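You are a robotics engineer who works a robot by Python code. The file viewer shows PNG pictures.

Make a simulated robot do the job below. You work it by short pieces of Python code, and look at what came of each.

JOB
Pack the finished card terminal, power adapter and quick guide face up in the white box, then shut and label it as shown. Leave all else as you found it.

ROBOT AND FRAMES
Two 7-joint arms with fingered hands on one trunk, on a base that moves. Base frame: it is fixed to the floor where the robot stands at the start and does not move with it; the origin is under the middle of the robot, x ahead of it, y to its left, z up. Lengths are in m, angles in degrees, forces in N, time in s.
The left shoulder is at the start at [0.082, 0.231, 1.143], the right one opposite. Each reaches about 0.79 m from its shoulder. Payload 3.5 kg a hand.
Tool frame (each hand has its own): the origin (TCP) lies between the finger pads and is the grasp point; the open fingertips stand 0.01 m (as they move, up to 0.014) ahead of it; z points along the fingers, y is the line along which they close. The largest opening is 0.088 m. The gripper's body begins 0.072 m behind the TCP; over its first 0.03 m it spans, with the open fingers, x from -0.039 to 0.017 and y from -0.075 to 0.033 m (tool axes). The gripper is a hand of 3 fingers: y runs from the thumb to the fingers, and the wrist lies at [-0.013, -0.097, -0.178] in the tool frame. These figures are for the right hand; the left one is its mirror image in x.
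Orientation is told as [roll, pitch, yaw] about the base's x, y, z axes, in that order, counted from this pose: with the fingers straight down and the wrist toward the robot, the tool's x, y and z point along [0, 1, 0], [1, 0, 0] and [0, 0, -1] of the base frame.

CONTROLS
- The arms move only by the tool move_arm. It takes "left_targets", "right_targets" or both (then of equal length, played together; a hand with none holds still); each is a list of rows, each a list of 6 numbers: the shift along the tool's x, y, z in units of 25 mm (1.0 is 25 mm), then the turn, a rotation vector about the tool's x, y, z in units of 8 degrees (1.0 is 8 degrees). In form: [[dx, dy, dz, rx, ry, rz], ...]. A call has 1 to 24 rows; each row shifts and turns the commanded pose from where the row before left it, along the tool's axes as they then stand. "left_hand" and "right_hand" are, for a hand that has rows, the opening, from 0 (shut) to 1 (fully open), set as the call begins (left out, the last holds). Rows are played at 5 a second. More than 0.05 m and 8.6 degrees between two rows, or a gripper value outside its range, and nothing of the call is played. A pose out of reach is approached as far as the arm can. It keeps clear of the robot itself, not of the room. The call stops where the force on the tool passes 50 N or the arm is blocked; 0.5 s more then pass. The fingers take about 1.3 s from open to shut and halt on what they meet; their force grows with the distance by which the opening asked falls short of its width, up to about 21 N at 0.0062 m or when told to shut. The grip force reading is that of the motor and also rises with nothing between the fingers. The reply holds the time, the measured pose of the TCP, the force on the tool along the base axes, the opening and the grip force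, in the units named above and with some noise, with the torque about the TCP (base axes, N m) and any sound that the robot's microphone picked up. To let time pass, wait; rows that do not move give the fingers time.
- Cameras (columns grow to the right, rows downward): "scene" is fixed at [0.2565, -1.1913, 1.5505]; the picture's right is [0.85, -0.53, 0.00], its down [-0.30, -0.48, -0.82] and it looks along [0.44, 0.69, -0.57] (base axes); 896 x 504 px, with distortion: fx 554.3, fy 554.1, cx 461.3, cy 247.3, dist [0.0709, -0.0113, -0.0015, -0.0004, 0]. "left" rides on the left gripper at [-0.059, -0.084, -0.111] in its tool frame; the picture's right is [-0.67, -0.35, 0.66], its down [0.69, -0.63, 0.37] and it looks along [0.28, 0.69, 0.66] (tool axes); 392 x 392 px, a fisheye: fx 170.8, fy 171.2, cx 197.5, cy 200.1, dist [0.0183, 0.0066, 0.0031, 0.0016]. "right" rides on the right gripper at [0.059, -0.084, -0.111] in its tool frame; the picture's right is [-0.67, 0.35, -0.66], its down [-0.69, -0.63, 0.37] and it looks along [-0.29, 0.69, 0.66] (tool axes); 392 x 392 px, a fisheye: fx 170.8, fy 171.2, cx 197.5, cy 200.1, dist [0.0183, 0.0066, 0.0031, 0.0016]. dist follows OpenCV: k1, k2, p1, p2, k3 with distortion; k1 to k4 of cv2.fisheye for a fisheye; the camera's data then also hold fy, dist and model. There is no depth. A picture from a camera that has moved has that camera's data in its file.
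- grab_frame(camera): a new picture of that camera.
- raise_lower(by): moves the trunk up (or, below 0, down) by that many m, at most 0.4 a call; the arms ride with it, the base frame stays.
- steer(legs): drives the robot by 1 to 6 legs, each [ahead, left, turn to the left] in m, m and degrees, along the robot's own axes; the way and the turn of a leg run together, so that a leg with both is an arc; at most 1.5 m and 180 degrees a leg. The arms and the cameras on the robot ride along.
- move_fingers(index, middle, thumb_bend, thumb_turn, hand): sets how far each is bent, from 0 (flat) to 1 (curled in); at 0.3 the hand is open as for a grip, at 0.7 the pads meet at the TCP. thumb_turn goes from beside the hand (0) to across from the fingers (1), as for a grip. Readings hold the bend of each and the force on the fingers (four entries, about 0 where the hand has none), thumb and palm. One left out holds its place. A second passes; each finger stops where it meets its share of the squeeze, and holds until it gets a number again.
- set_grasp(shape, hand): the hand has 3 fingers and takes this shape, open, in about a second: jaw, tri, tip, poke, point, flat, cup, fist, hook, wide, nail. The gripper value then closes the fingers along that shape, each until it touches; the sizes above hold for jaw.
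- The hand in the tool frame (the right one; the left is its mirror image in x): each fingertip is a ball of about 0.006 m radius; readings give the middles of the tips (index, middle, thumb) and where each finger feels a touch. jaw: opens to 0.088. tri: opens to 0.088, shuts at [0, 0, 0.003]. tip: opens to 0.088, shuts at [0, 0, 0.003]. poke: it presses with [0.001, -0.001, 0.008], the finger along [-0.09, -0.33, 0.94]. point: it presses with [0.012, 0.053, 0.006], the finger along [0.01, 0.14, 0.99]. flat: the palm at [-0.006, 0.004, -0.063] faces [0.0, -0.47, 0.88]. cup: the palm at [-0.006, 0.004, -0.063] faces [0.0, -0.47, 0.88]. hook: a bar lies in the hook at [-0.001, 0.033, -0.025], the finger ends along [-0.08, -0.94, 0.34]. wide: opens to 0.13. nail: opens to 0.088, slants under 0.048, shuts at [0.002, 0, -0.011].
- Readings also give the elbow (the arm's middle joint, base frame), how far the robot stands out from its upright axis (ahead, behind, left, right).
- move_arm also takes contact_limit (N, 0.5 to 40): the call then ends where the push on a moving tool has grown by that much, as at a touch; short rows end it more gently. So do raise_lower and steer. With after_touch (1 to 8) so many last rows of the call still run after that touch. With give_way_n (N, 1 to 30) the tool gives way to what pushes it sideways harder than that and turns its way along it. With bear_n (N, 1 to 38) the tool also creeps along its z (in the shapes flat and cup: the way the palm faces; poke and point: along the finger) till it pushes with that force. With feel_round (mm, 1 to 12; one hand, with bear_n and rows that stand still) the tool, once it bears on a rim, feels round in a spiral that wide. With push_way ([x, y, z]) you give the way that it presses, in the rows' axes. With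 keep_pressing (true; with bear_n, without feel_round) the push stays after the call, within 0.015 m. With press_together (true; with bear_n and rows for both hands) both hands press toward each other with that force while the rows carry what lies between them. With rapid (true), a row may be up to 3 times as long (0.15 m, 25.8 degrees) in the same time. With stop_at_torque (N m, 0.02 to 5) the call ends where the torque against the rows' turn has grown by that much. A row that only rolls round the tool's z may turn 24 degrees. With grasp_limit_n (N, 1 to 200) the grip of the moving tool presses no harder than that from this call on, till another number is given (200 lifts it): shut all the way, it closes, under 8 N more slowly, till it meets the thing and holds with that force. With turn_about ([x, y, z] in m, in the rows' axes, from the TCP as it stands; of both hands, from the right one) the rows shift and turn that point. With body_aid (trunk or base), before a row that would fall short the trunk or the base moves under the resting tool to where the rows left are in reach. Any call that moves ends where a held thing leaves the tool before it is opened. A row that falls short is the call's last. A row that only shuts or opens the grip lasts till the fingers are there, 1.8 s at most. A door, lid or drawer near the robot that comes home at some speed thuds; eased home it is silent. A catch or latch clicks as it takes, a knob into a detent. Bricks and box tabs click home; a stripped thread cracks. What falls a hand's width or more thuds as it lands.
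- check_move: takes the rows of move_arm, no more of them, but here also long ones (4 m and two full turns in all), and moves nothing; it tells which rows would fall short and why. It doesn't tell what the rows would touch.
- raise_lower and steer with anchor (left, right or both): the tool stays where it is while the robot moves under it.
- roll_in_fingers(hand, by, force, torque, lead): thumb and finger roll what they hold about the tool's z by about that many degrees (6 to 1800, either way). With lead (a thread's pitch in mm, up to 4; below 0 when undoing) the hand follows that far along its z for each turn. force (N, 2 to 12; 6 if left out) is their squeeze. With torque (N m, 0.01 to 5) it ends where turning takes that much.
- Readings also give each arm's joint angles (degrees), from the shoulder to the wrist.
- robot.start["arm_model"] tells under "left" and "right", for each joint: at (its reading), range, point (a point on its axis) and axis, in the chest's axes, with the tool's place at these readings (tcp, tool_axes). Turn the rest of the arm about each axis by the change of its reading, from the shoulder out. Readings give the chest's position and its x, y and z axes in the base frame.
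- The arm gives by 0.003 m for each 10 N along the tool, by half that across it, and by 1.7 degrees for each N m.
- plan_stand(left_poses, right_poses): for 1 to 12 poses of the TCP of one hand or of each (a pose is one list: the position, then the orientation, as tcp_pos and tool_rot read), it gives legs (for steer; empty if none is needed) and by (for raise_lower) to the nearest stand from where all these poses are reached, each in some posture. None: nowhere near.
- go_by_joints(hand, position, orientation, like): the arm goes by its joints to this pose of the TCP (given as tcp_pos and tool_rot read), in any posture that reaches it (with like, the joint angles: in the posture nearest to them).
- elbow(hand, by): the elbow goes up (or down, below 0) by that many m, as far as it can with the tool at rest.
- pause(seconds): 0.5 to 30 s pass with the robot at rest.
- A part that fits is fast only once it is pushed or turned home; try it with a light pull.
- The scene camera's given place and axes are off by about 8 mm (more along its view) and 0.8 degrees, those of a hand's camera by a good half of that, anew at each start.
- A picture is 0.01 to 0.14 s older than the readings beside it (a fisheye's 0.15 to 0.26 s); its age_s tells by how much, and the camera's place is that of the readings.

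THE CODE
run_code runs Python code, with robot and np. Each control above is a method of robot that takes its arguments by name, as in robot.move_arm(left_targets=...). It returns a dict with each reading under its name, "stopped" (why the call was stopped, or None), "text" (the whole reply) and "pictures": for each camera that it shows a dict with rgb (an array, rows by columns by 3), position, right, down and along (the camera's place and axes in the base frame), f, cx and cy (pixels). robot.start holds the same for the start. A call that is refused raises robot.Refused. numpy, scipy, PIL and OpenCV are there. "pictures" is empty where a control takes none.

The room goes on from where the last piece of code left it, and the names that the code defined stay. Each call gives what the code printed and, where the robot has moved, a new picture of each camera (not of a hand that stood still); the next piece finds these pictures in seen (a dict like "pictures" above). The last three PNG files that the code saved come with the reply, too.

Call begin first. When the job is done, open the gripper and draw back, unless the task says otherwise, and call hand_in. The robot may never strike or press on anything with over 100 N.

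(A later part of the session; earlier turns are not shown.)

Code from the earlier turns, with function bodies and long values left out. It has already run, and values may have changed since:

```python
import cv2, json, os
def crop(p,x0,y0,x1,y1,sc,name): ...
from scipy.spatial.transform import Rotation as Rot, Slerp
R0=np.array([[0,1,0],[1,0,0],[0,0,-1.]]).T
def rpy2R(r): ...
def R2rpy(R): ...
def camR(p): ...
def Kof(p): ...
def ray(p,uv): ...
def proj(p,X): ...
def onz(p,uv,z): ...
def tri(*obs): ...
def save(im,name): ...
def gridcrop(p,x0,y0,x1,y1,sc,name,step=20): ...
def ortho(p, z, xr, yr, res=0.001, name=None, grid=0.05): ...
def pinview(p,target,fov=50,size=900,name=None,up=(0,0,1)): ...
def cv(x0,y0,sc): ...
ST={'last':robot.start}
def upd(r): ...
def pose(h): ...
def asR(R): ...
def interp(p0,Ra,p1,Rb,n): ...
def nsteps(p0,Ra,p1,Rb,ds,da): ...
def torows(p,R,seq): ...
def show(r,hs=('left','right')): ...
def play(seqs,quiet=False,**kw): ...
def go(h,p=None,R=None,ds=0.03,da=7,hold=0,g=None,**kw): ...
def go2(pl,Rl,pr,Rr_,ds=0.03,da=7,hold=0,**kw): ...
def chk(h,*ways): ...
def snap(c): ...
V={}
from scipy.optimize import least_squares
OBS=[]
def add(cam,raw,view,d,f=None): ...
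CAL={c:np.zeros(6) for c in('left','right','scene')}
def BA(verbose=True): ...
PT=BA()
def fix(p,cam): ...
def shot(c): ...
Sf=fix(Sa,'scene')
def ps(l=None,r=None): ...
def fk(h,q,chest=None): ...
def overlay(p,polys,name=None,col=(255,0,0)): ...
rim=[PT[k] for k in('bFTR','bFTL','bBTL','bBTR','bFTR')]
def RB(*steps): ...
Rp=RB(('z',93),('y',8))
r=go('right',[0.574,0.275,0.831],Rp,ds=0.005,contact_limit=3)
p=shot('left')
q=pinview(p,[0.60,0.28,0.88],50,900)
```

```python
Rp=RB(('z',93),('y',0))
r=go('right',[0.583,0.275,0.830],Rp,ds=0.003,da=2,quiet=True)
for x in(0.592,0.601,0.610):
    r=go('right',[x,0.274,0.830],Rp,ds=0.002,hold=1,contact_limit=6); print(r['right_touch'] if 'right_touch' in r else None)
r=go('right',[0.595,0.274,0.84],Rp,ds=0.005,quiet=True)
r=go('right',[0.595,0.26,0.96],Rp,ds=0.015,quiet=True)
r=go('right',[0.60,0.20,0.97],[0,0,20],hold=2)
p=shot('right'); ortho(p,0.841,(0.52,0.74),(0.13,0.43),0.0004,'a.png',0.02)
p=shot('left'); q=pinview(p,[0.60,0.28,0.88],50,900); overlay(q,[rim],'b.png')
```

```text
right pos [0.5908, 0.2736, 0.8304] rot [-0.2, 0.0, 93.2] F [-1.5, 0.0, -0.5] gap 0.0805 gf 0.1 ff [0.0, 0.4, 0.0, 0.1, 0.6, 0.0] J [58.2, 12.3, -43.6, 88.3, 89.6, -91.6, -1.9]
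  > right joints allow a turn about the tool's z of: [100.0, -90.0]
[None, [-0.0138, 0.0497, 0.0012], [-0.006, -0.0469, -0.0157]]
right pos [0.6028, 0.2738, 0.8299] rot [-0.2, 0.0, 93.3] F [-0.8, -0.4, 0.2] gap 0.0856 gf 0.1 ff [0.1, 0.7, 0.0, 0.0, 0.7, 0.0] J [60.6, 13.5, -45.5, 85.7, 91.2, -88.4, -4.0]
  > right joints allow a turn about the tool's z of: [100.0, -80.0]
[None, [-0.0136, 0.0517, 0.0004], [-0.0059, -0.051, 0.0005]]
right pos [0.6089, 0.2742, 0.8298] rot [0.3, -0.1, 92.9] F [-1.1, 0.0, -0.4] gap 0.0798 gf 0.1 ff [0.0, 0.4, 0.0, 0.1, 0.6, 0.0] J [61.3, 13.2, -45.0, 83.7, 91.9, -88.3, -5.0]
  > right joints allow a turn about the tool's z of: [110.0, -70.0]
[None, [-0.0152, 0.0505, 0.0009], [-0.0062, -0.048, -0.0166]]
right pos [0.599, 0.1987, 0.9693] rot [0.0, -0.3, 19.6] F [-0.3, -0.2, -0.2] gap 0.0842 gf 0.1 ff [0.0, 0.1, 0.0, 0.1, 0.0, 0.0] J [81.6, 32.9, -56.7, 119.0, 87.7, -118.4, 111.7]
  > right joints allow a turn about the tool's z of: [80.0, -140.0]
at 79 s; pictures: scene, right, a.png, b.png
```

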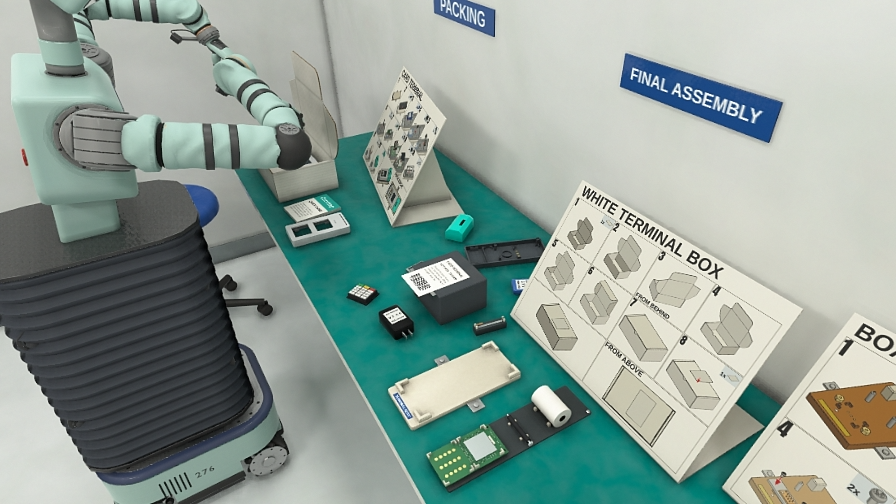

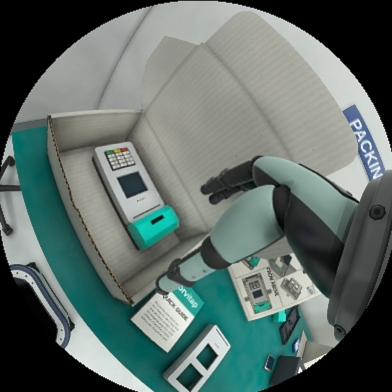

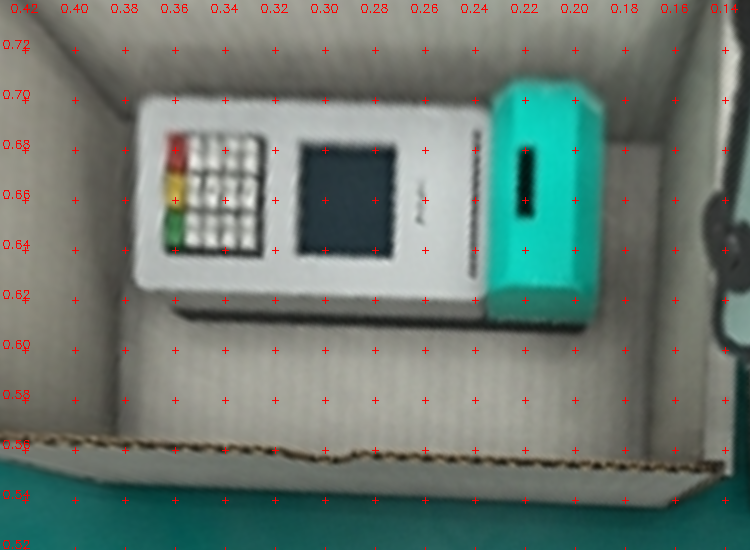

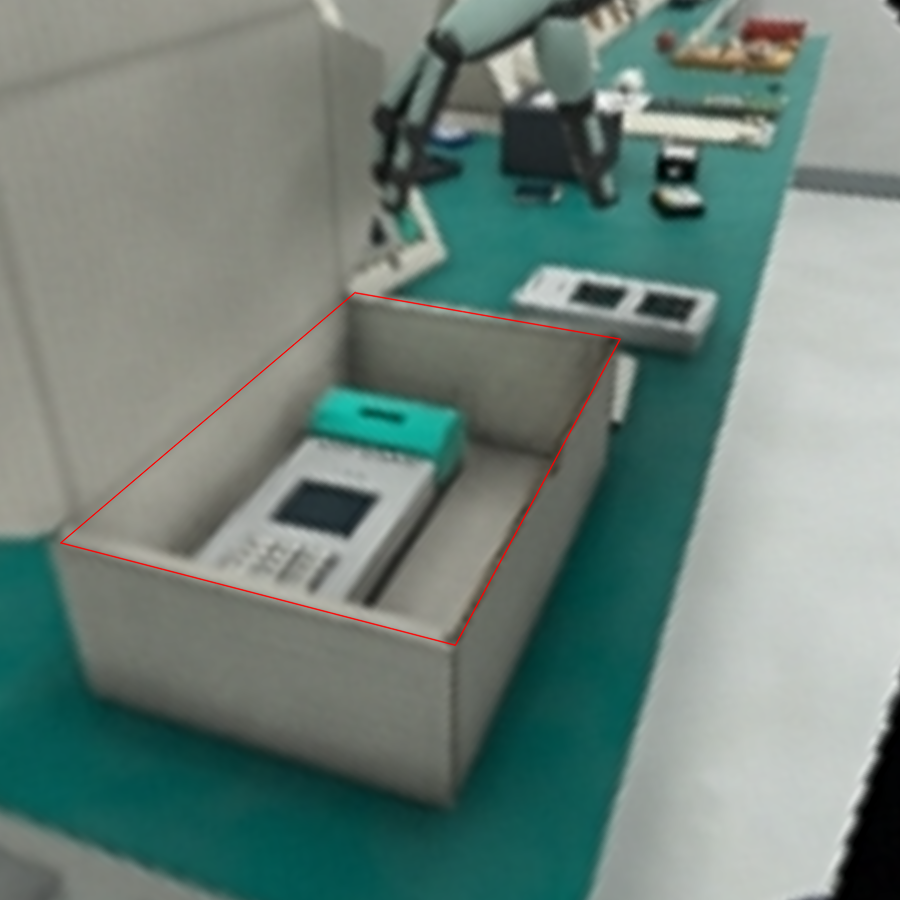

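```python
r=go2([0.42,0.50,1.06],[0,0,-20],[0.52,-0.08,1.02],[0,0,50])
r=upd(robot.steer(legs=[[0,-0.30,0]])); print(r['robot x, y, heading']); show(r)
r=go('right',[0.59,-0.50,0.93],[0,9,60],hold=2)
V['a1']=shot('right')
r=go('right',[0.579,-0.451,0.89],[0,9,92.5],hold=2)
V['a2']=shot('right')
V['a1p']=pinview(V['a1'],[0.579,-0.455,0.825],40,800,'a.png'); V['a2p']=pinview(V['a2'],[0.579,-0.455,0.825],45,800,'b.png')
```

```text
left pos [0.4549, 0.5227, 1.0478] rot [0.0, 0.2, -27.4] F [0.3, 0.1, -0.7] gap 0.0876 gf 0.1 ff [0.0, 0.0, 0.0, 0.0, 0.0, 0.0] J [75.7, 146.7, -65.3, 144.0, 142.1, -47.0, -3.9]
right pos [0.5377, -0.0257, 1.0112] rot [0.0, -0.2, 44.1] F [-0.6, 0.1, -0.8] gap 0.0842 gf 0.0 ff [0.0, 0.0, 0.1, 0.0, 0.1, 0.0] J [42.7, 74.3, -9.5, 138.5, 113.0, -94.0, 50.5]
  > left hand out of reach, approached as far as the arm can: row 8 (row 8: joint 2, 4 at its end (1 is at the shoulder); short by 0.004 m and 1.0 degrees)
  > left joints allow a turn about the tool's z of: [50.0, 0.0]
  > right joints allow a turn about the tool's z of: [20.0, -80.0]
[0.1434, -0.1144, -0.8]
left pos [0.4521, 0.2253, 1.0471] rot [0.1, 0.2, -27.6] F [0.0, 0.3, 0.2] gap 0.0876 gf 0.1 ff [0.1, 0.0, 0.0, 0.0, 0.0, 0.0] J [75.8, 146.7, -65.3, 144.0, 142.1, -47.0, -3.8]
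right pos [0.533, -0.3219, 1.0105] rot [-0.1, -0.1, 44.0] F [-0.3, -0.4, -0.1] gap 0.0842 gf 0.1 ff [0.0, 0.0, 0.1, 0.0, 0.0, 0.0] J [42.7, 74.3, -9.5, 138.6, 113.1, -94.0, 50.7]
right pos [0.5889, -0.4976, 0.9315] rot [0.0, 8.9, 59.9] F [-1.1, 0.1, -0.8] gap 0.0842 gf 0.0 ff [0.0, 0.1, 0.0, 0.0, 0.0, 0.0] J [25.6, 71.3, 0.7, 104.3, 126.4, -105.3, -2.9]
  > right joints allow a turn about the tool's z of: [120.0, -50.0]
right pos [0.5806, -0.4513, 0.8883] rot [0.2, 9.1, 92.9] F [0.1, -0.6, 0.2] gap 0.0842 gf 0.1 ff [0.1, 0.0, 0.0, 0.0, 0.0, 0.0] J [32.3, 62.9, -8.8, 102.5, 134.2, -118.6, -22.0]
  > right joints allow a turn about the tool's z of: [130.0, -210.0]
at 87 s; pictures: scene, right, left, a.png, b.png
```

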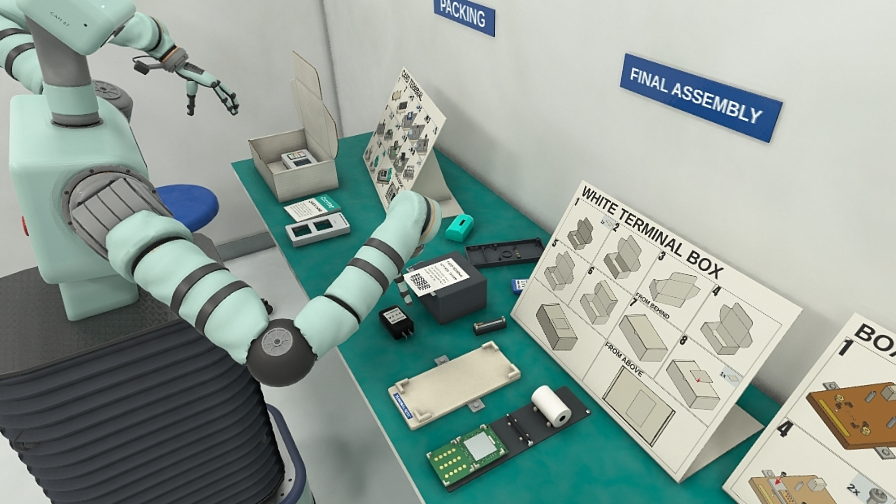

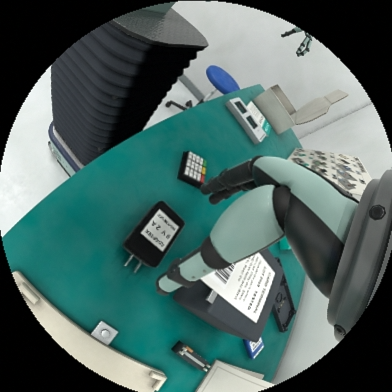

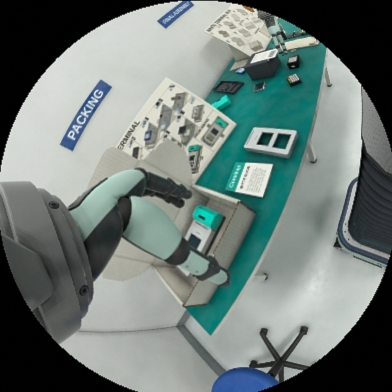

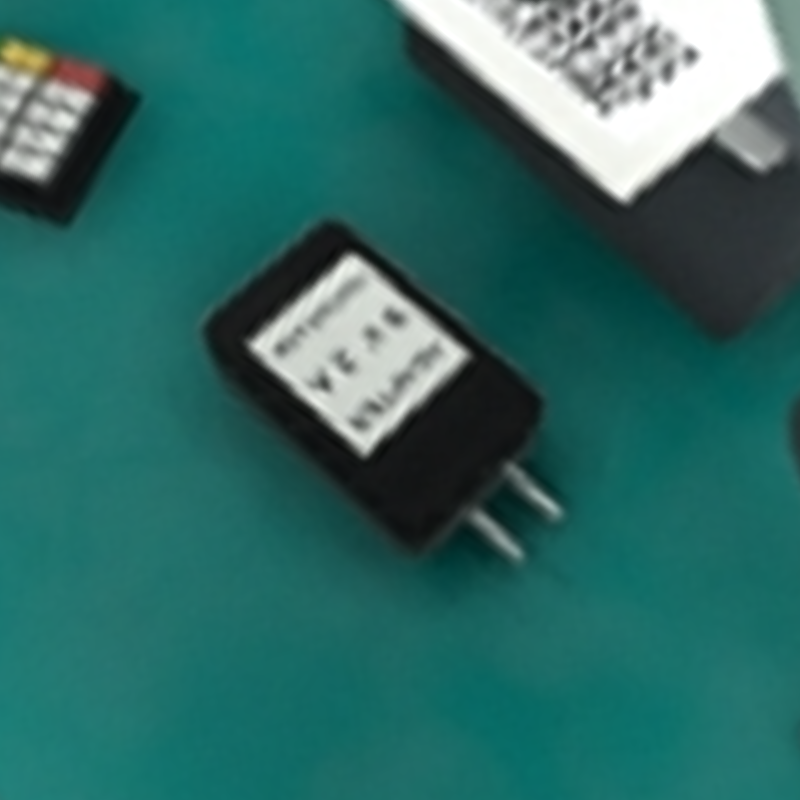

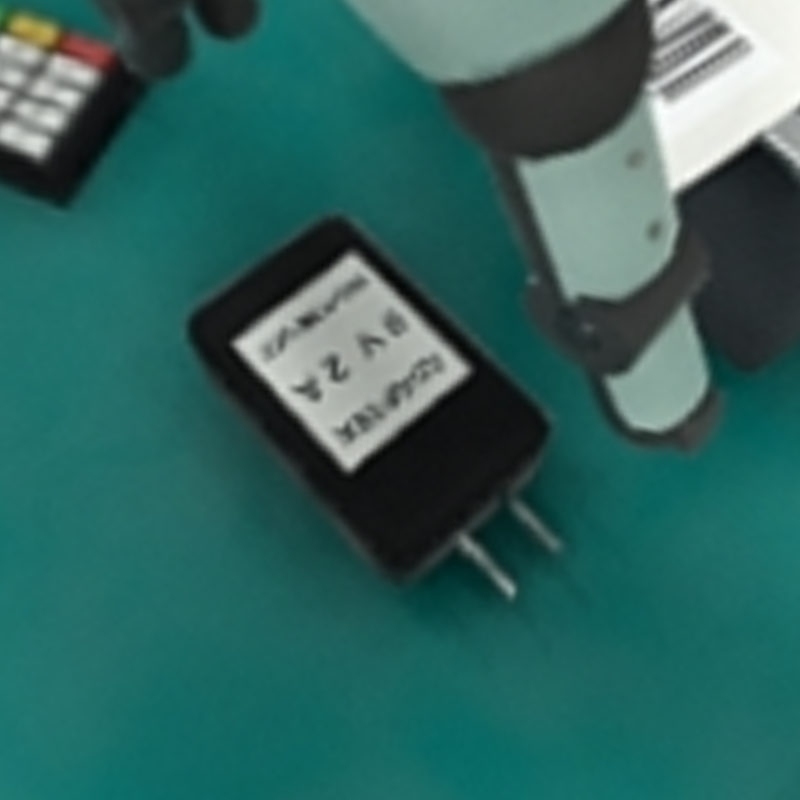

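```python
c=cv(230,170,4)
r3q=pinview(V['r3f'],[0.62,-0.40,0.84],80,1000)
print(tri((V['a1p'],(561,518)),(V['a2p'],(561,551)),(Sf,c(728,657))))
print(tri((V['a1p'],(521,561)),(V['a2p'],(514,596)),(Sf,c(706,668))))
for u1,u2,u3 in [((351,251),(353,250),(671,549)),((472,355),(474,372),(708,592)),((364,459),(349,474),(648,618)),((245,343),(231,342),(611,574))]:
    print(tri((V['a1p'],u1),(V['a2p'],u2),(Sf,c(*u3))))
a=ortho(V['a2'],0.834,(0.52,0.66),(-0.53,-0.37),0.00025,'a.png',0.02)
```

```text
(array([ 0.5852, -0.4994,  0.8251]), [0.0008, 0.0019, 0.0017])
(array([ 0.5724, -0.5003,  0.8254]), [0.0009, 0.0022, 0.0022])
(array([ 0.5937, -0.4238,  0.8328]), [0.0008, 0.0026, 0.0026])
(array([ 0.5952, -0.4613,  0.8322]), [0.0011, 0.0025, 0.0018])
(array([ 0.5615, -0.4637,  0.8347]), [0.0009, 0.0022, 0.0022])
(array([ 0.56  , -0.4273,  0.8367]), [0.0013, 0.0023, 0.0022])
at 87 s; pictures: a.png
```

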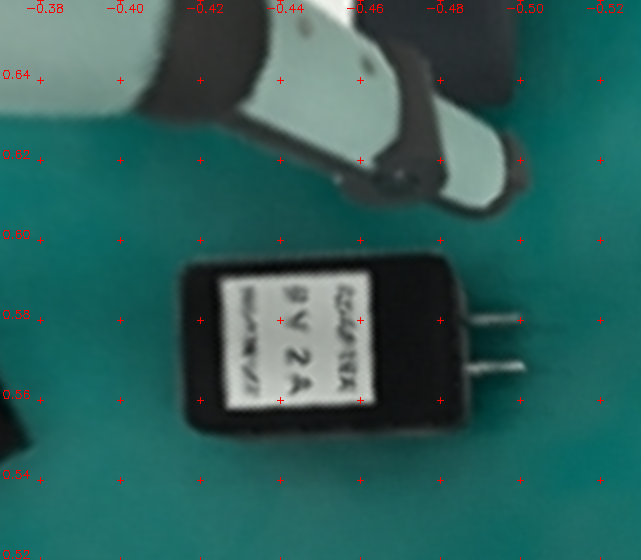

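```python
r=go('right',[0.5755,-0.450,0.85],[0,7,92],ds=0.01,hold=2,g=0.95)
r=go('right',[0.5755,-0.450,0.8245],[0,7,92],ds=0.003,hold=2,contact_limit=2.5)
p=shot('right'); pinview(p,[0.579,-0.455,0.825],70,800,'a.png')
```

```text
right pos [0.5751, -0.4498, 0.8491] rot [0.2, 6.9, 92.0] F [0.0, 0.4, 0.0] gap 0.082 gf 0.1 ff [0.1, 0.0, 0.1, 0.0, 0.0, 0.0] J [27.1, 58.4, -7.1, 101.4, 128.9, -115.6, -26.9]
  > right joints allow a turn about the tool's z of: [200.0, -200.0]
right pos [0.5746, -0.4512, 0.8257] rot [0.0, 7.0, 91.8] F [-0.1, -0.6, -1.1] gap 0.082 gf 0.1 ff [0.0, 0.0, 0.0, 0.0, 0.0, 0.0] J [25.3, 54.8, -6.2, 100.1, 124.8, -115.9, -29.2]
  > right joints allow a turn about the tool's z of: [200.0, -200.0]
at 91 s; pictures: scene, right, a.png
```

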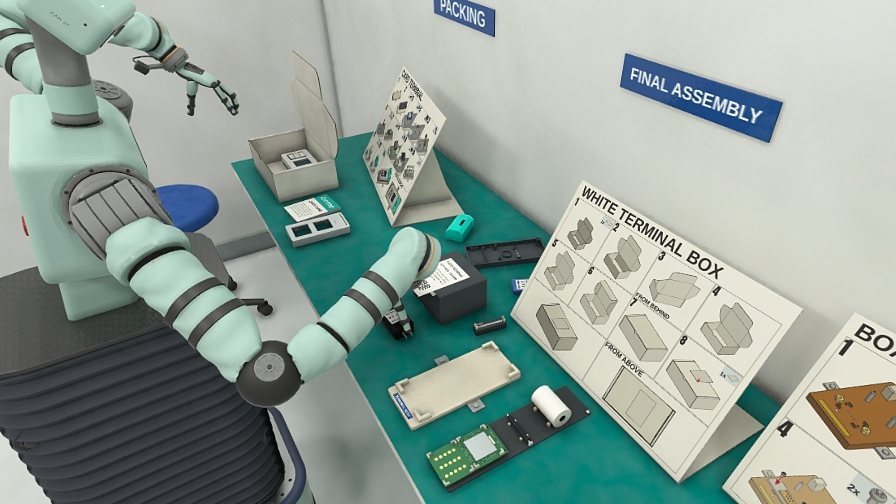

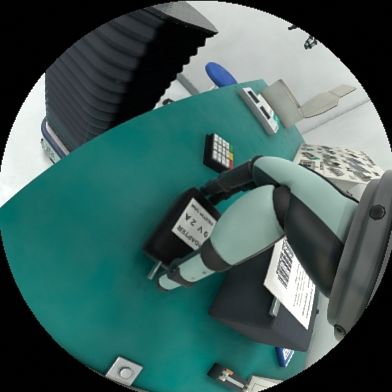

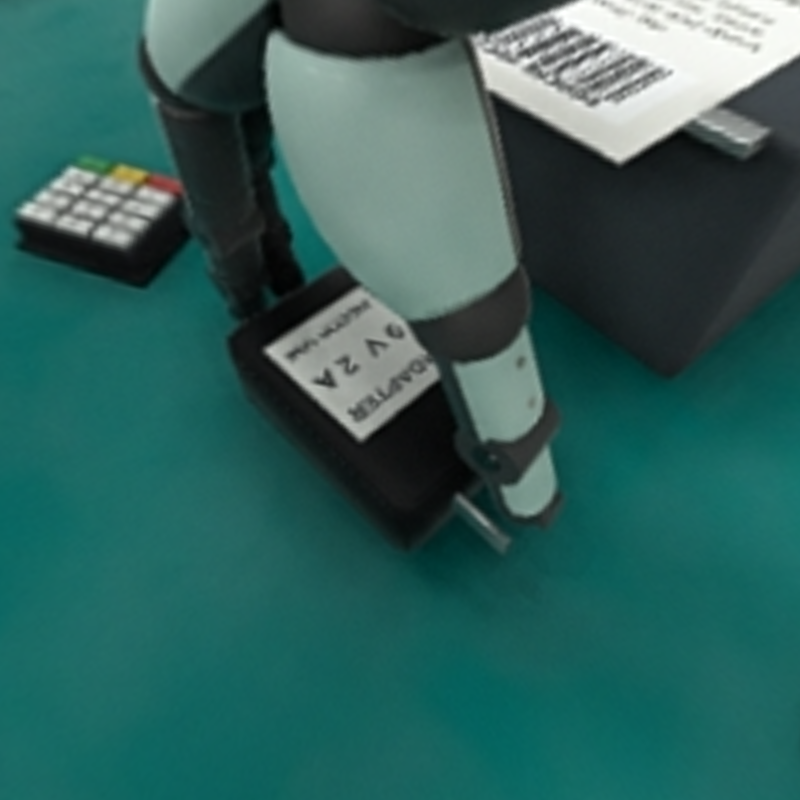

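```python
r=go('right',[0.5752,-0.451,0.8235],[0,7,92],ds=0.001,hold=1,contact_limit=2.5)
r=upd(robot.move_arm(right_targets=[[0]*6],right_hand=0.0,grasp_limit_n=8)); 
r=upd(robot.move_arm(right_targets=[[0]*6]*4)); show(r,['right']); print(r.get('right_touch'),r['right_fingertips'])
r=go('right',pose('right')[0]+[0,0,0.012],None,ds=0.003,hold=4); print(r.get('right_mean force'),r.get('right_touch'))
p=shot('right'); pinview(p,[0.579,-0.455,0.835],70,800,'a.png')
```

```text
right pos [0.5773, -0.4497, 0.8229] rot [0.0, 7.2, 91.8] F [0.9, 0.2, 0.0] gap 0.082 gf 0.0 ff [0.0, 0.1, 0.0, 0.0, 0.1, 0.0] J [25.4, 54.4, -6.4, 99.7, 124.3, -115.8, -29.5]
  > right joints allow a turn about the tool's z of: [200.0, -200.0]
right pos [0.5773, -0.4496, 0.823] rot [0.0, 7.2, 91.8] F [-1.2, 0.4, 1.6] gap 0.0688 gf 8.3 ff [3.9, 2.8, 0.0, 0.0, 6.5, 0.0] J [25.5, 54.5, -6.4, 99.8, 124.3, -115.8, -29.4]
  > right joints allow a turn about the tool's z of: [200.0, -200.0]
[[0.0051, 0.0342, 0.0041], [-0.0085, 0.0335, 0.0036], [0.0004, -0.0373, 0.0034]] [[0.0058, 0.0392, 0.0041], [-0.0093, 0.0385, 0.0027], [0.0001, -0.0408, 0.0031]]
right pos [0.5769, -0.4501, 0.8349] rot [-0.1, 7.1, 91.8] F [-0.2, 0.5, -0.1] gap 0.0379 gf 5.4 ff [0.5, 0.1, 0.1, 0.1, 0.0, 0.1] J [26.2, 56.1, -6.6, 100.5, 126.2, -115.9, -28.2]
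STOPPED: stopped in row 6 (right hand): the held thing left the tool; the commanded pose is now the measured one
  > right joints allow a turn about the tool's z of: [200.0, -200.0]
  > stopped in row 6 (right hand): the held thing left the tool; the commanded pose is now the measured one
[-0.1, -0.41, -0.17] [[0.0051, 0.0208, 0.006], None, None]
at 96 s; pictures: scene, right, a.png
```

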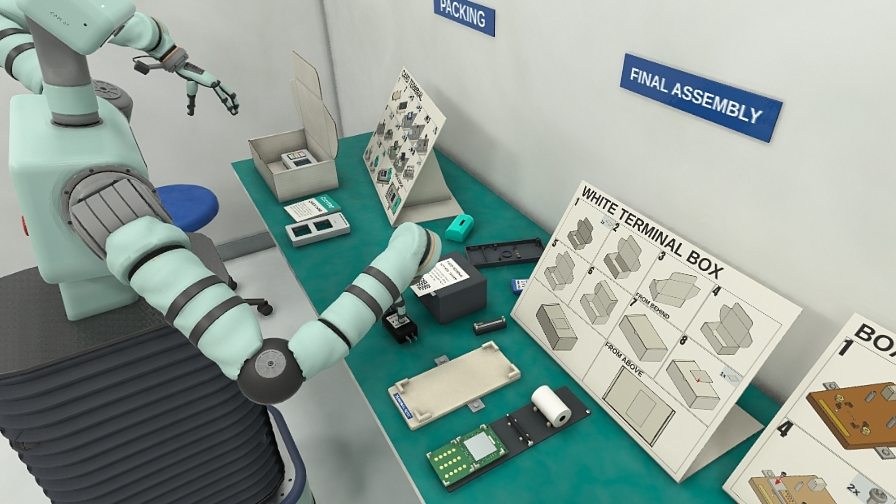

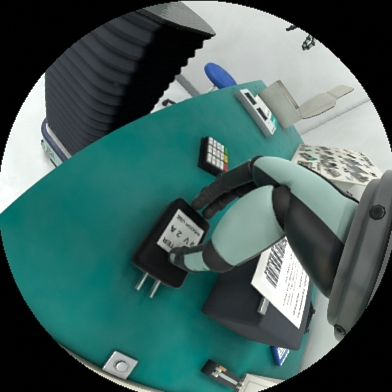

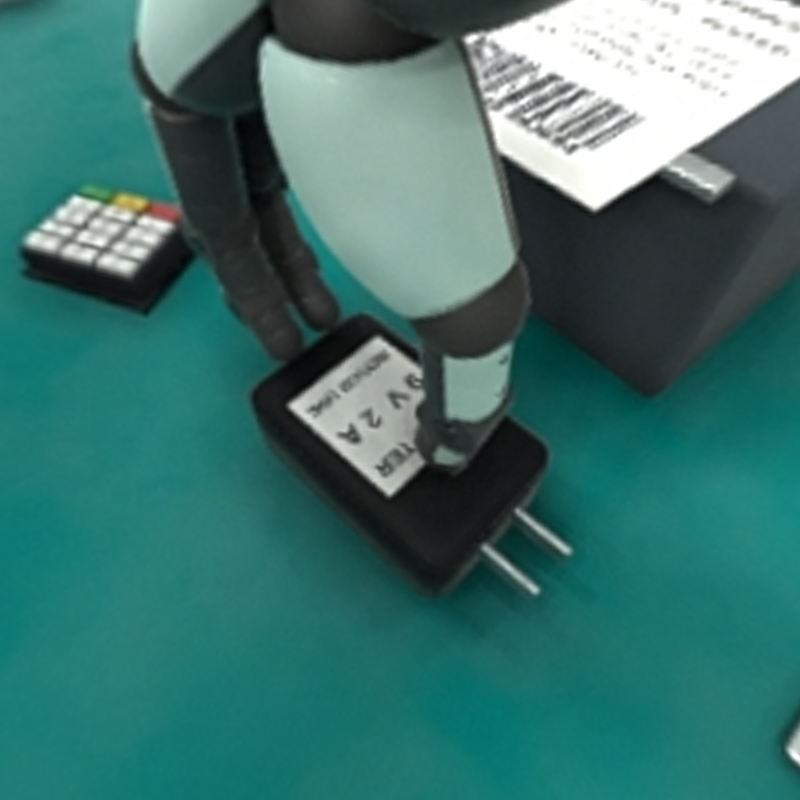

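```python
r=upd(robot.move_arm(right_targets=[[0]*6],right_hand=0.95)); 
r=go('right',[0.56,-0.46,0.89],[0,0,90],ds=0.01,hold=2)
V['a3']=shot('right')
r=go('right',[0.51,-0.46,0.84],[0,0,90],ds=0.01,hold=2,quiet=True)
r=go('right',[0.51,-0.46,0.80],[0,0,90],ds=0.002,contact_limit=3); print(r.get('right_touch'),r['right_fingertips'])
p0,Rn=pose('right'); print([ (p0+Rn@np.array(t)).round(4) for t in r['right_fingertips']])
V['a4']=shot('right')
r=go('right',[0.53,-0.46,0.88],[0,0,90],ds=0.01,hold=2,quiet=True)
a=ortho(V['a3'],0.834,(0.52,0.66),(-0.53,-0.37),0.00025,None,0.02);b=ortho(shot('right'),0.834,(0.52,0.66),(-0.53,-0.37),0.00025,None,0.02); save(np.hstack([a,b]),'a.png')
```

```text
right pos [0.5597, -0.4606, 0.8906] rot [0.0, 0.2, 89.9] F [-0.9, 0.4, 0.5] gap 0.0837 gf 0.1 ff [0.0, 0.0, 0.1, 0.0, 0.0, 0.0] J [23.1, 63.6, -0.4, 103.1, 139.1, -114.0, -27.2]
  > right joints allow a turn about the tool's z of: [140.0, -50.0]
right pos [0.5115, -0.4595, 0.8078] rot [-0.3, -0.3, 89.9] F [-0.1, 0.2, 0.7] gap 0.084 gf 0.1 ff [0.0, 0.8, 0.0, 0.0, 0.1, 0.1] J [8.5, 53.6, 5.0, 108.0, 128.0, -112.2, -34.9]
STOPPED: stopped in row 18 (right hand): the force on the tool changed by as much as was asked; the commanded pose now lies on the row's line, as far along as the tool got
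  > right joints allow a turn about the tool's z of: [180.0, -200.0]
  > stopped in row 18 (right hand): the force on the tool changed by as much as was asked; the commanded pose now lies on the row's line, as far along as the tool got
[None, [-0.0077, 0.0504, 0.0098], None] [[0.0052, 0.0455, 0.0028], [-0.0096, 0.0482, 0.0024], [0.0005, -0.0479, 0.0017]]
[array([ 0.5064, -0.414 ,  0.8052]), array([ 0.5212, -0.4113,  0.8057]), array([ 0.5109, -0.5074,  0.8058])]
at 110 s; pictures: scene, right, a.png
```

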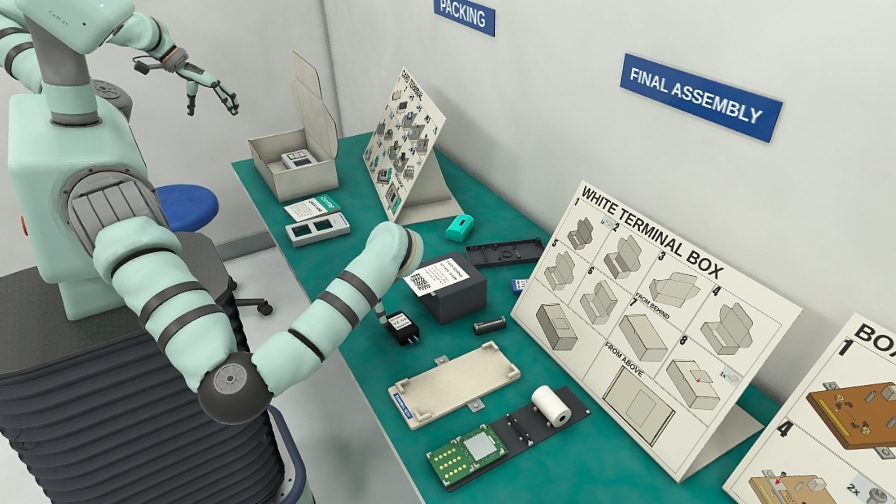

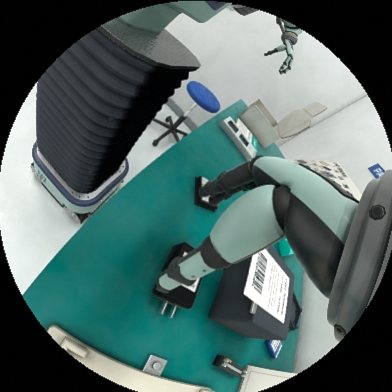

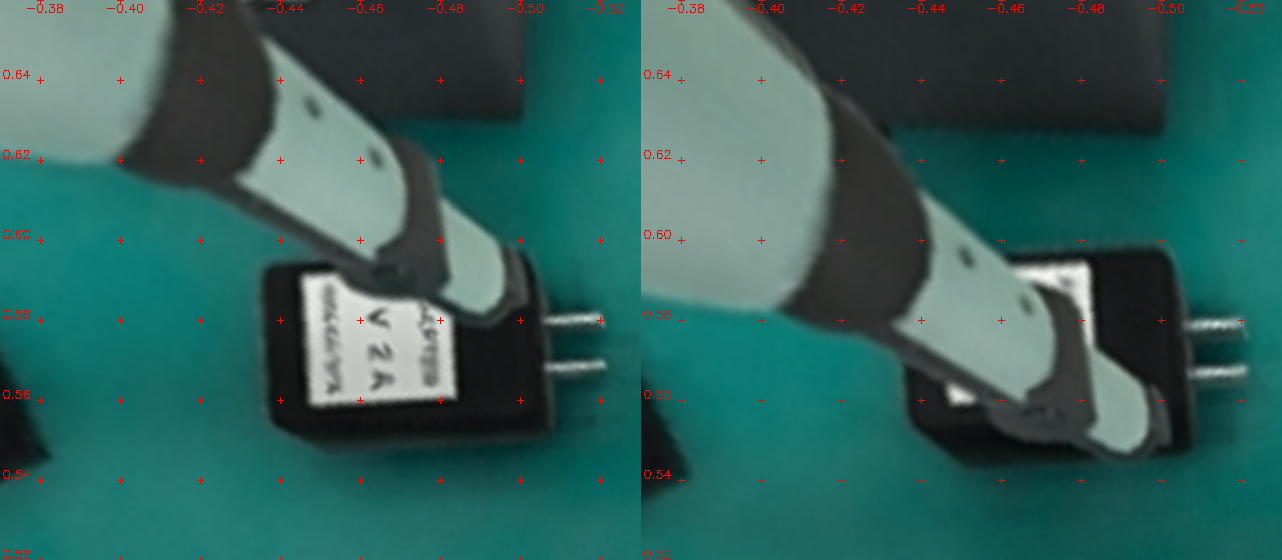

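```python
ZT=0.798
def addf(cam,f,view,d):  # views that were already corrected
    for k,uv in d.items(): OBS.append((cam,f['raw'],k,camR(f).T@ray(view,uv)))
addf('right',V['a1'],V['a1p'],dict(a1=(351,251),a2=(472,355),a3=(364,459),a4=(245,343),lNR=(627,204),kr=(80,73)))
addf('right',V['a2'],V['a2p'],dict(a1=(353,250),a2=(474,372),a3=(349,474),a4=(231,342),kr=(86,47)))
KNOWNZ={'bBBR':ZT,'bFBL':ZT,'bFBR':ZT,'bdBR':ZT+0.001,'foot':ZT+0.002,'tc':ZT,'iBL':ZT+0.003,'iBR':ZT+0.003}
KNOWN={}
def BA():
    names=sorted({o[2] for o in OBS}); X0=[PT.get(n,KNOWN.get(n,np.array([.6,0,.85]))) for n in names]
    cams=['left','right','scene']; views=list({id(o[1]):o[1] for o in OBS if o[0]!='scene'}.keys())
    ci=np.array([cams.index(o[0]) for o in OBS]); ni=np.array([names.index(o[2]) for o in OBS])
    vi=np.array([views.index(id(o[1])) if o[0]!='scene' else len(views) for o in OBS])
    Rs=np.array([camR(o[1]) for o in OBS]); Ps=np.array([o[1]['position'] for o in OBS]); D=np.array([o[3] for o in OBS])
    sg=np.array([0.0013 if o[0]=='scene' else 0.003 for o in OBS]); nv=len(views)
    kz=[names.index(k) for k in KNOWNZ]; kzv=np.array(list(KNOWNZ.values()))
    kk=[names.index(k) for k in KNOWN]; kv=np.array(list(KNOWN.values())).reshape(-1,3)
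    def res(x):
        C=x[:18].reshape(3,6); W=np.r_[x[18:18+6*nv].reshape(-1,6),np.zeros((1,6))]; X=x[18+6*nv:].reshape(-1,3)
        Cc=C[ci]+W[vi]
        Xc=np.einsum('nji,nj->ni',Rs,X[ni]-Ps)-Cc[:,3:]
        Xc=Rot.from_rotvec(Cc[:,:3]).inv().apply(Xc); Xc/=np.linalg.norm(Xc,axis=1)[:,None]
        pr=C/np.array([[.006]*3+[.003,.003,.005],[.006]*3+[.003,.003,.005],[.01]*3+[.005,.005,.01]])
        return np.r_[((Xc-D)/sg[:,None]).ravel(),pr.ravel(),(W[:-1]/np.array([.0025]*3+[.0008]*3)).ravel(),(X[kz,2]-kzv)/0.001,((X[kk]-kv)/0.001).ravel()]
    so=least_squares(res,np.r_[np.zeros(18+6*nv),np.ravel(X0)],loss='soft_l1',f_scale=2,x_scale=0.01)
    for i,cn in enumerate(cams): CAL[cn]=so.x[6*i:6*i+6]; print(cn,np.degrees(CAL[cn][:3]),CAL[cn][3:]*1000)
    print(np.c_[np.degrees(so.x[18:18+6*nv].reshape(-1,6)[:,:3]),1000*so.x[18:18+6*nv].reshape(-1,6)[:,3:]].round(2))
    e=np.linalg.norm(so.fun[:3*len(OBS)].reshape(-1,3),axis=1); print('rms',np.sqrt((e**2).mean()),[(OBS[i][0],OBS[i][2],round(e[i],1)) for i in np.where(e>2.5)[0]])
    return dict(zip(names,so.x[18+6*nv:].reshape(-1,3)))
PT0=PT; PT=BA()
for k,v in PT.items(): print(k,v,((v-PT0[k])*1000).round(1))
def tips(h):
    p,R=pose(h); return np.array([p+R@np.array(t) for t in ST['last'][h+'_fingertips']])
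def tipview(p,h,name,fov=60,size=700):
    T=tips(h); q=pinview(p,T.mean(0),fov,size); im=q['rgb'].copy()
    for t in T:
        uv=proj(q,t); rr=0.006*q['f']/((t-q['position'])@q['along']); cv2.circle(im,(int(uv[0]),int(uv[1])),int(rr),(255,0,0),1,cv2.LINE_AA)
    if name: save(im,name)
    return im
save(np.hstack([tipview(shot('right'),'right',None),tipview(shot('left'),'left',None)]),'a.png')
sc=shot('scene'); save(np.hstack([tipview(sc,'right',None,10),tipview(sc,'left',None,10)]),'b.png')
```

```text
left [ 0.0082 -0.0001  0.0526] [ 5.1181  2.5757 -4.6399]
right [-0.3581 -0.2947  0.2481] [ 1.8086  3.9965 12.9323]
scene [-0.1165  0.1055  1.0427] [ 4.4124  5.5672 -6.3887]
[[ 0.1  -0.02  0.02 -0.08 -0.29 -0.27]
 [ 0.    0.05  0.04  0.68 -0.22  0.85]
 [-0.05  0.01 -0.07 -0.12  0.71 -0.28]
 [-0.14  0.05 -0.01  0.06  0.8   0.5 ]
 [ 0.1   0.03 -0.04 -0.07 -0.99  0.24]
 [ 0.1  -0.04  0.06  0.1  -0.29 -0.3 ]
 [-0.04 -0.04  0.01 -0.14  0.02 -0.32]
 [-0.07 -0.04  0.07  0.12  0.25 -0.19]
 [-0.01 -0.07 -0.02 -0.44  0.17 -0.23]
 [-0.03  0.03 -0.02  0.35  0.24  0.19]]
rms 0.7848359244187767 [('left', 'bBTR', np.float64(2.5))]
a1 [ 0.5926 -0.4273  0.8258] [-3.1 -1.5 -9. ]
a2 [ 0.5947 -0.4636  0.8233] [-2.2 -2.1 -9.2]
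a3 [ 0.5614 -0.4651  0.8244] [-2.5 -2.1 -9. ]
a4 [ 0.5598 -0.4289  0.8267] [-2.3 -1.7 -8.9]
bBBR [0.7048 0.1486 0.798 ] [ -1.5  -2.8 -10.7]
bBTL [0.7145 0.4078 0.8793] [  0.8  -1.4 -12. ]
bBTR [0.7035 0.1487 0.882 ] [ -0.4  -2.3 -11.1]
bFBL [0.5503 0.412  0.798 ] [  0.3  -1.3 -13.3]
bFBR [0.5407 0.1565 0.7985] [ -1.2  -1.9 -10.5]
bFTL [0.5524 0.4127 0.8807] [  0.1  -1.2 -11.1]
bFTR [0.543  0.1573 0.8811] [ -0.5  -2.  -10. ]
bdBR [ 0.7363 -0.1214  0.7998] [ -1.4  -2.2 -11.5]
bdTL [0.9856 0.2451 1.06  ] [  2.3  -2.5 -13.1]
bdTR [ 0.8818 -0.1575  1.0613] [  1.   -2.2 -11.9]
cL [0.7132 0.3935 1.041 ] [  2.   -1.4 -11.5]
cR [0.7053 0.1656 1.0413] [  1.3  -2.1 -11.2]
fR [0.7041 0.0895 1.0075] [  1.   -2.3 -11.1]
foot [ 0.918  -0.1691  0.8   ] [ -1.3  -2.5 -11.9]
gFL [0.659  0.1231 0.8028] [ -1.3  -2.5 -10.5]
gFR [0.6636 0.0314 0.8045] [ -1.5  -2.2 -10.3]
gNL [0.5395 0.115  0.8035] [-1.3 -2.1 -9.6]
gNR [0.5445 0.0251 0.8048] [-1.6 -2.1 -9.6]
gk [ 0.5261 -0.1837  0.8315] [-2.  -1.9 -9.1]
iBL [0.7101 0.3961 0.8011] [  0.3  -1.8 -12.5]
iBR [0.7027 0.1567 0.8008] [-4.4  0.1 -7.4]
kg [ 0.5678 -0.3069  0.8134] [-2.3 -2.3 -8.8]
kr [ 0.5809 -0.3341  0.8128] [-2.1 -2.3 -8.8]
lFL [ 0.7335 -0.4036  0.8757] [ -1.6  -2.2 -10.2]
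lFR [ 0.7319 -0.4781  0.8749] [ -1.8  -2.3 -10.1]
lNL [ 0.62   -0.4     0.8742] [-2.  -2.  -9.2]
lNR [ 0.6184 -0.4748  0.8732] [-2.1 -2.3 -9.4]
sFL [ 0.6133 -0.1482  0.8289] [-1.8 -2.1 -9.7]
sFR [ 0.6115 -0.1912  0.8298] [-1.9 -2.  -9.7]
sNL [ 0.5757 -0.147   0.8287] [-1.8 -2.  -9.5]
sNR [ 0.5742 -0.19    0.8284] [-2.  -2.  -9.4]
slot [ 0.6657 -0.1712  0.8417] [ -1.5  -2.  -10.3]
tc [0.4962 0.4728 0.7977] [-1.3 -3.9 -7.2]
at 110 s; pictures: a.png, b.png
```

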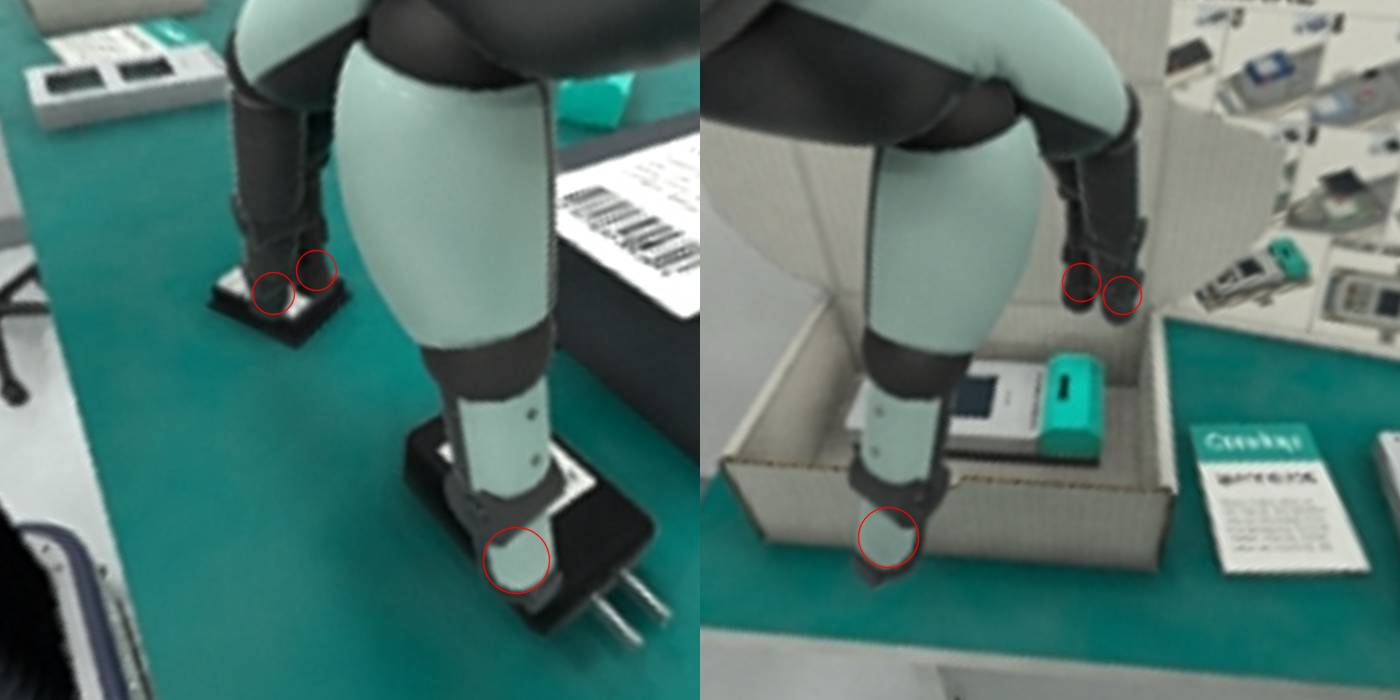

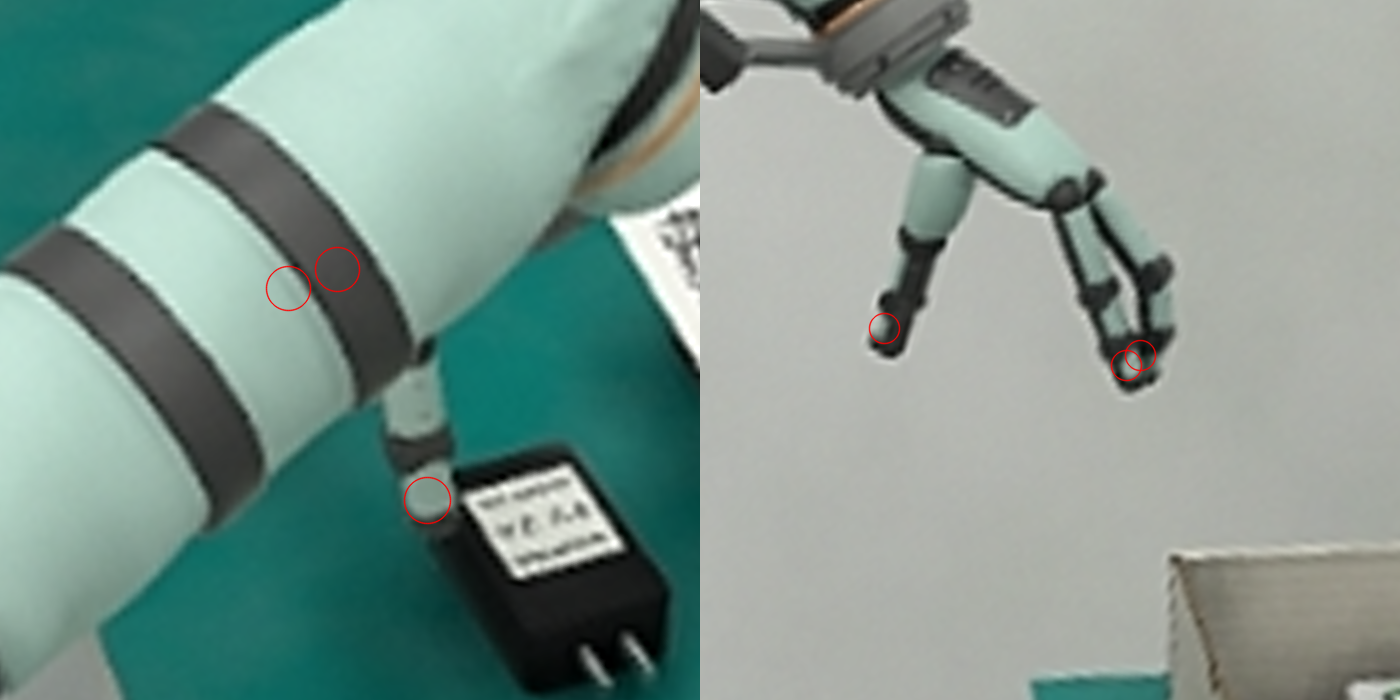

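```python
def refix(p,cam): return fix(p.get('raw',p),cam)
r=go('right',[0.59,-0.47,0.885],[0,0,92],ds=0.02,hold=2)
a=ortho(refix(V['a3'],'right'),0.825,(0.52,0.66),(-0.55,-0.39),0.00025,None,0.02);b=ortho(shot('right'),0.825,(0.52,0.66),(-0.55,-0.39),0.00025,None,0.02); save(np.hstack([a,b]),'a.png')
```

```text
right pos [0.5887, -0.4702, 0.8837] rot [0.1, -0.2, 92.6] F [-0.4, 0.0, 0.7] gap 0.084 gf 0.1 ff [0.0, 0.0, 0.0, 0.0, 0.0, 0.0] J [30.0, 61.7, -5.2, 93.6, 140.3, -117.9, -31.3]
  > right joints allow a turn about the tool's z of: [150.0, -40.0]
at 111 s; pictures: scene, right, a.png
```

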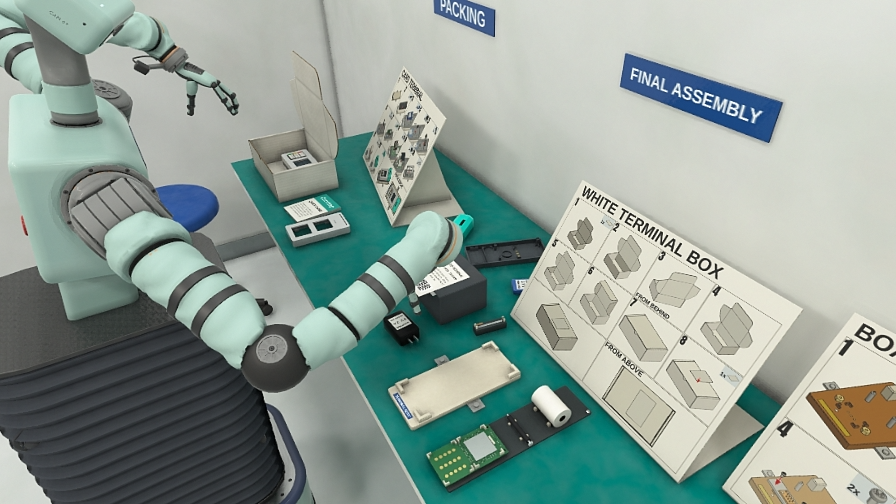

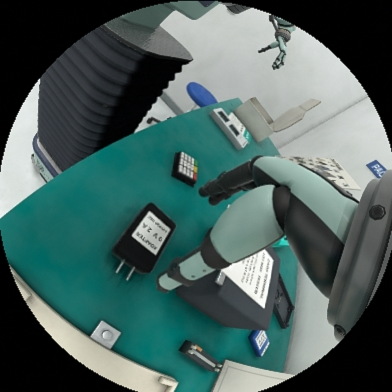

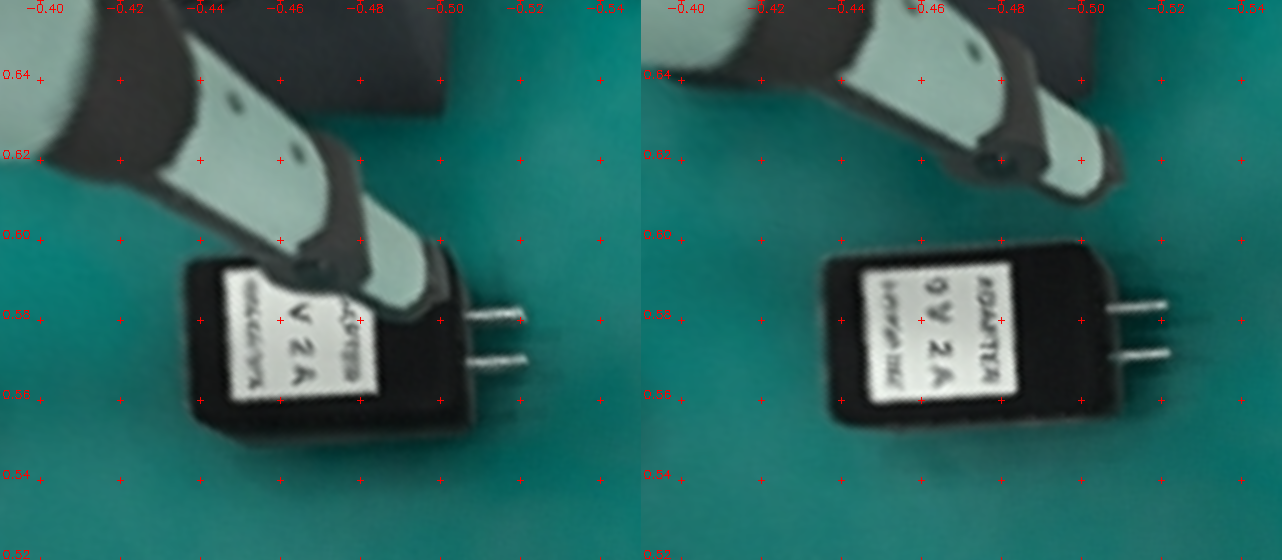

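```python
CMD={}
def meas(h):
    s=ST['last']; return np.array(s[h+'_tcp_pos'],float), rpy2R(s[h+'_tool_rot'])
def pose(h): return CMD[h] if h in CMD else meas(h)
def resync(*hs):
    for h in hs or ('left','right'): CMD.pop(h,None)
def play(seqs,quiet=False,blend=0.4,**kw):
    rows={h:torows(*pose(h),sq) for h,sq in seqs.items()}
    n=len(next(iter(rows.values()))); bad=False
    for i in range(0,n,24):
        r=upd(robot.move_arm(**{h+'_targets':rw[i:i+24] for h,rw in rows.items()},**kw))
        bad=bool(r['stopped']) or 'out of reach' in r['text']
        if bad: break
    for h,sq in seqs.items():
        pm,Rm=meas(h); p,R=sq[-1]
        if bad or 'bear_n' in kw or 'give_way_n' in kw or np.linalg.norm(pm-p)>0.008: CMD.pop(h,None)
        else: CMD[h]=(p+blend*(pm-p), R@Rot.from_rotvec(blend*Rot.from_matrix(R.T@Rm).as_rotvec()).as_matrix())
    r['bad']=bad; ST['r']=r
    if not quiet or bad: show(r,list(seqs))
    return r
def tips(h):
    p,R=meas(h); return np.array([p+R@np.array(t) for t in ST['last'][h+'_fingertips']])
def touch(h):
    p,R=meas(h); t=ST['r'].get(h+'_touch') or []
    return [None if x is None else (p+R@np.array(x)).round(4) for x in t]
def grip(h,g,n=1,**kw):
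    r=upd(robot.move_arm(**{h+'_targets':[[0]*6]*n,h+'_hand':g},**kw)); ST['r']=r; return r
def wait(t=1):
    r=upd(robot.pause(seconds=t)); ST['r']=r; return r
r=go('right',[0.5765,-0.4705,0.845],[0,1,93.3],ds=0.01,hold=2)
r=go('right',[0.5765,-0.4705,0.819],[0,1,93.3],ds=0.002,hold=1,contact_limit=2.5); print(touch('right'))
grip('right',0.0,grasp_limit_n=10); r=wait(1); show(r,['right']); print(touch('right'),tips('right'))
p=shot('right'); pinview(p,[0.579,-0.47,0.82],70,800,'a.png')
```

```text
right pos [0.5766, -0.4702, 0.8456] rot [0.0, 1.0, 93.0] F [-0.3, 0.2, -0.3] gap 0.084 gf 0.0 ff [0.1, 0.0, 0.0, 0.0, 0.0, 0.0] J [25.5, 57.9, -3.6, 94.8, 134.6, -117.5, -34.1]
  > right joints allow a turn about the tool's z of: [150.0, -190.0]
right pos [0.5764, -0.4707, 0.8191] rot [0.0, 1.0, 93.0] F [-0.5, 0.3, 0.2] gap 0.084 gf 0.2 ff [0.1, 0.1, 0.1, 0.0, 1.3, 0.0] J [24.2, 55.0, -3.8, 92.8, 130.8, -116.5, -37.5]
  > right joints allow a turn about the tool's z of: [220.0, -190.0]
[None, None, array([ 0.5787, -0.5199,  0.8159])]
right pos [0.5764, -0.471, 0.8187] rot [-0.1, 1.1, 93.0] F [0.4, -0.5, -0.1] gap 0.072 gf 10.4 ff [2.5, 4.4, 0.0, 0.1, 8.5, 0.1] J [24.2, 55.0, -3.8, 92.7, 130.8, -116.5, -37.6]
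[array([ 0.5695, -0.4372,  0.8176]), array([ 0.5835, -0.4365,  0.8152]), array([ 0.5777, -0.5074,  0.8212])] [[ 0.5693 -0.433   0.8129]
 [ 0.5832 -0.4325  0.8144]
 [ 0.579  -0.5107  0.8166]]
at 118 s; pictures: scene, right, a.png
```

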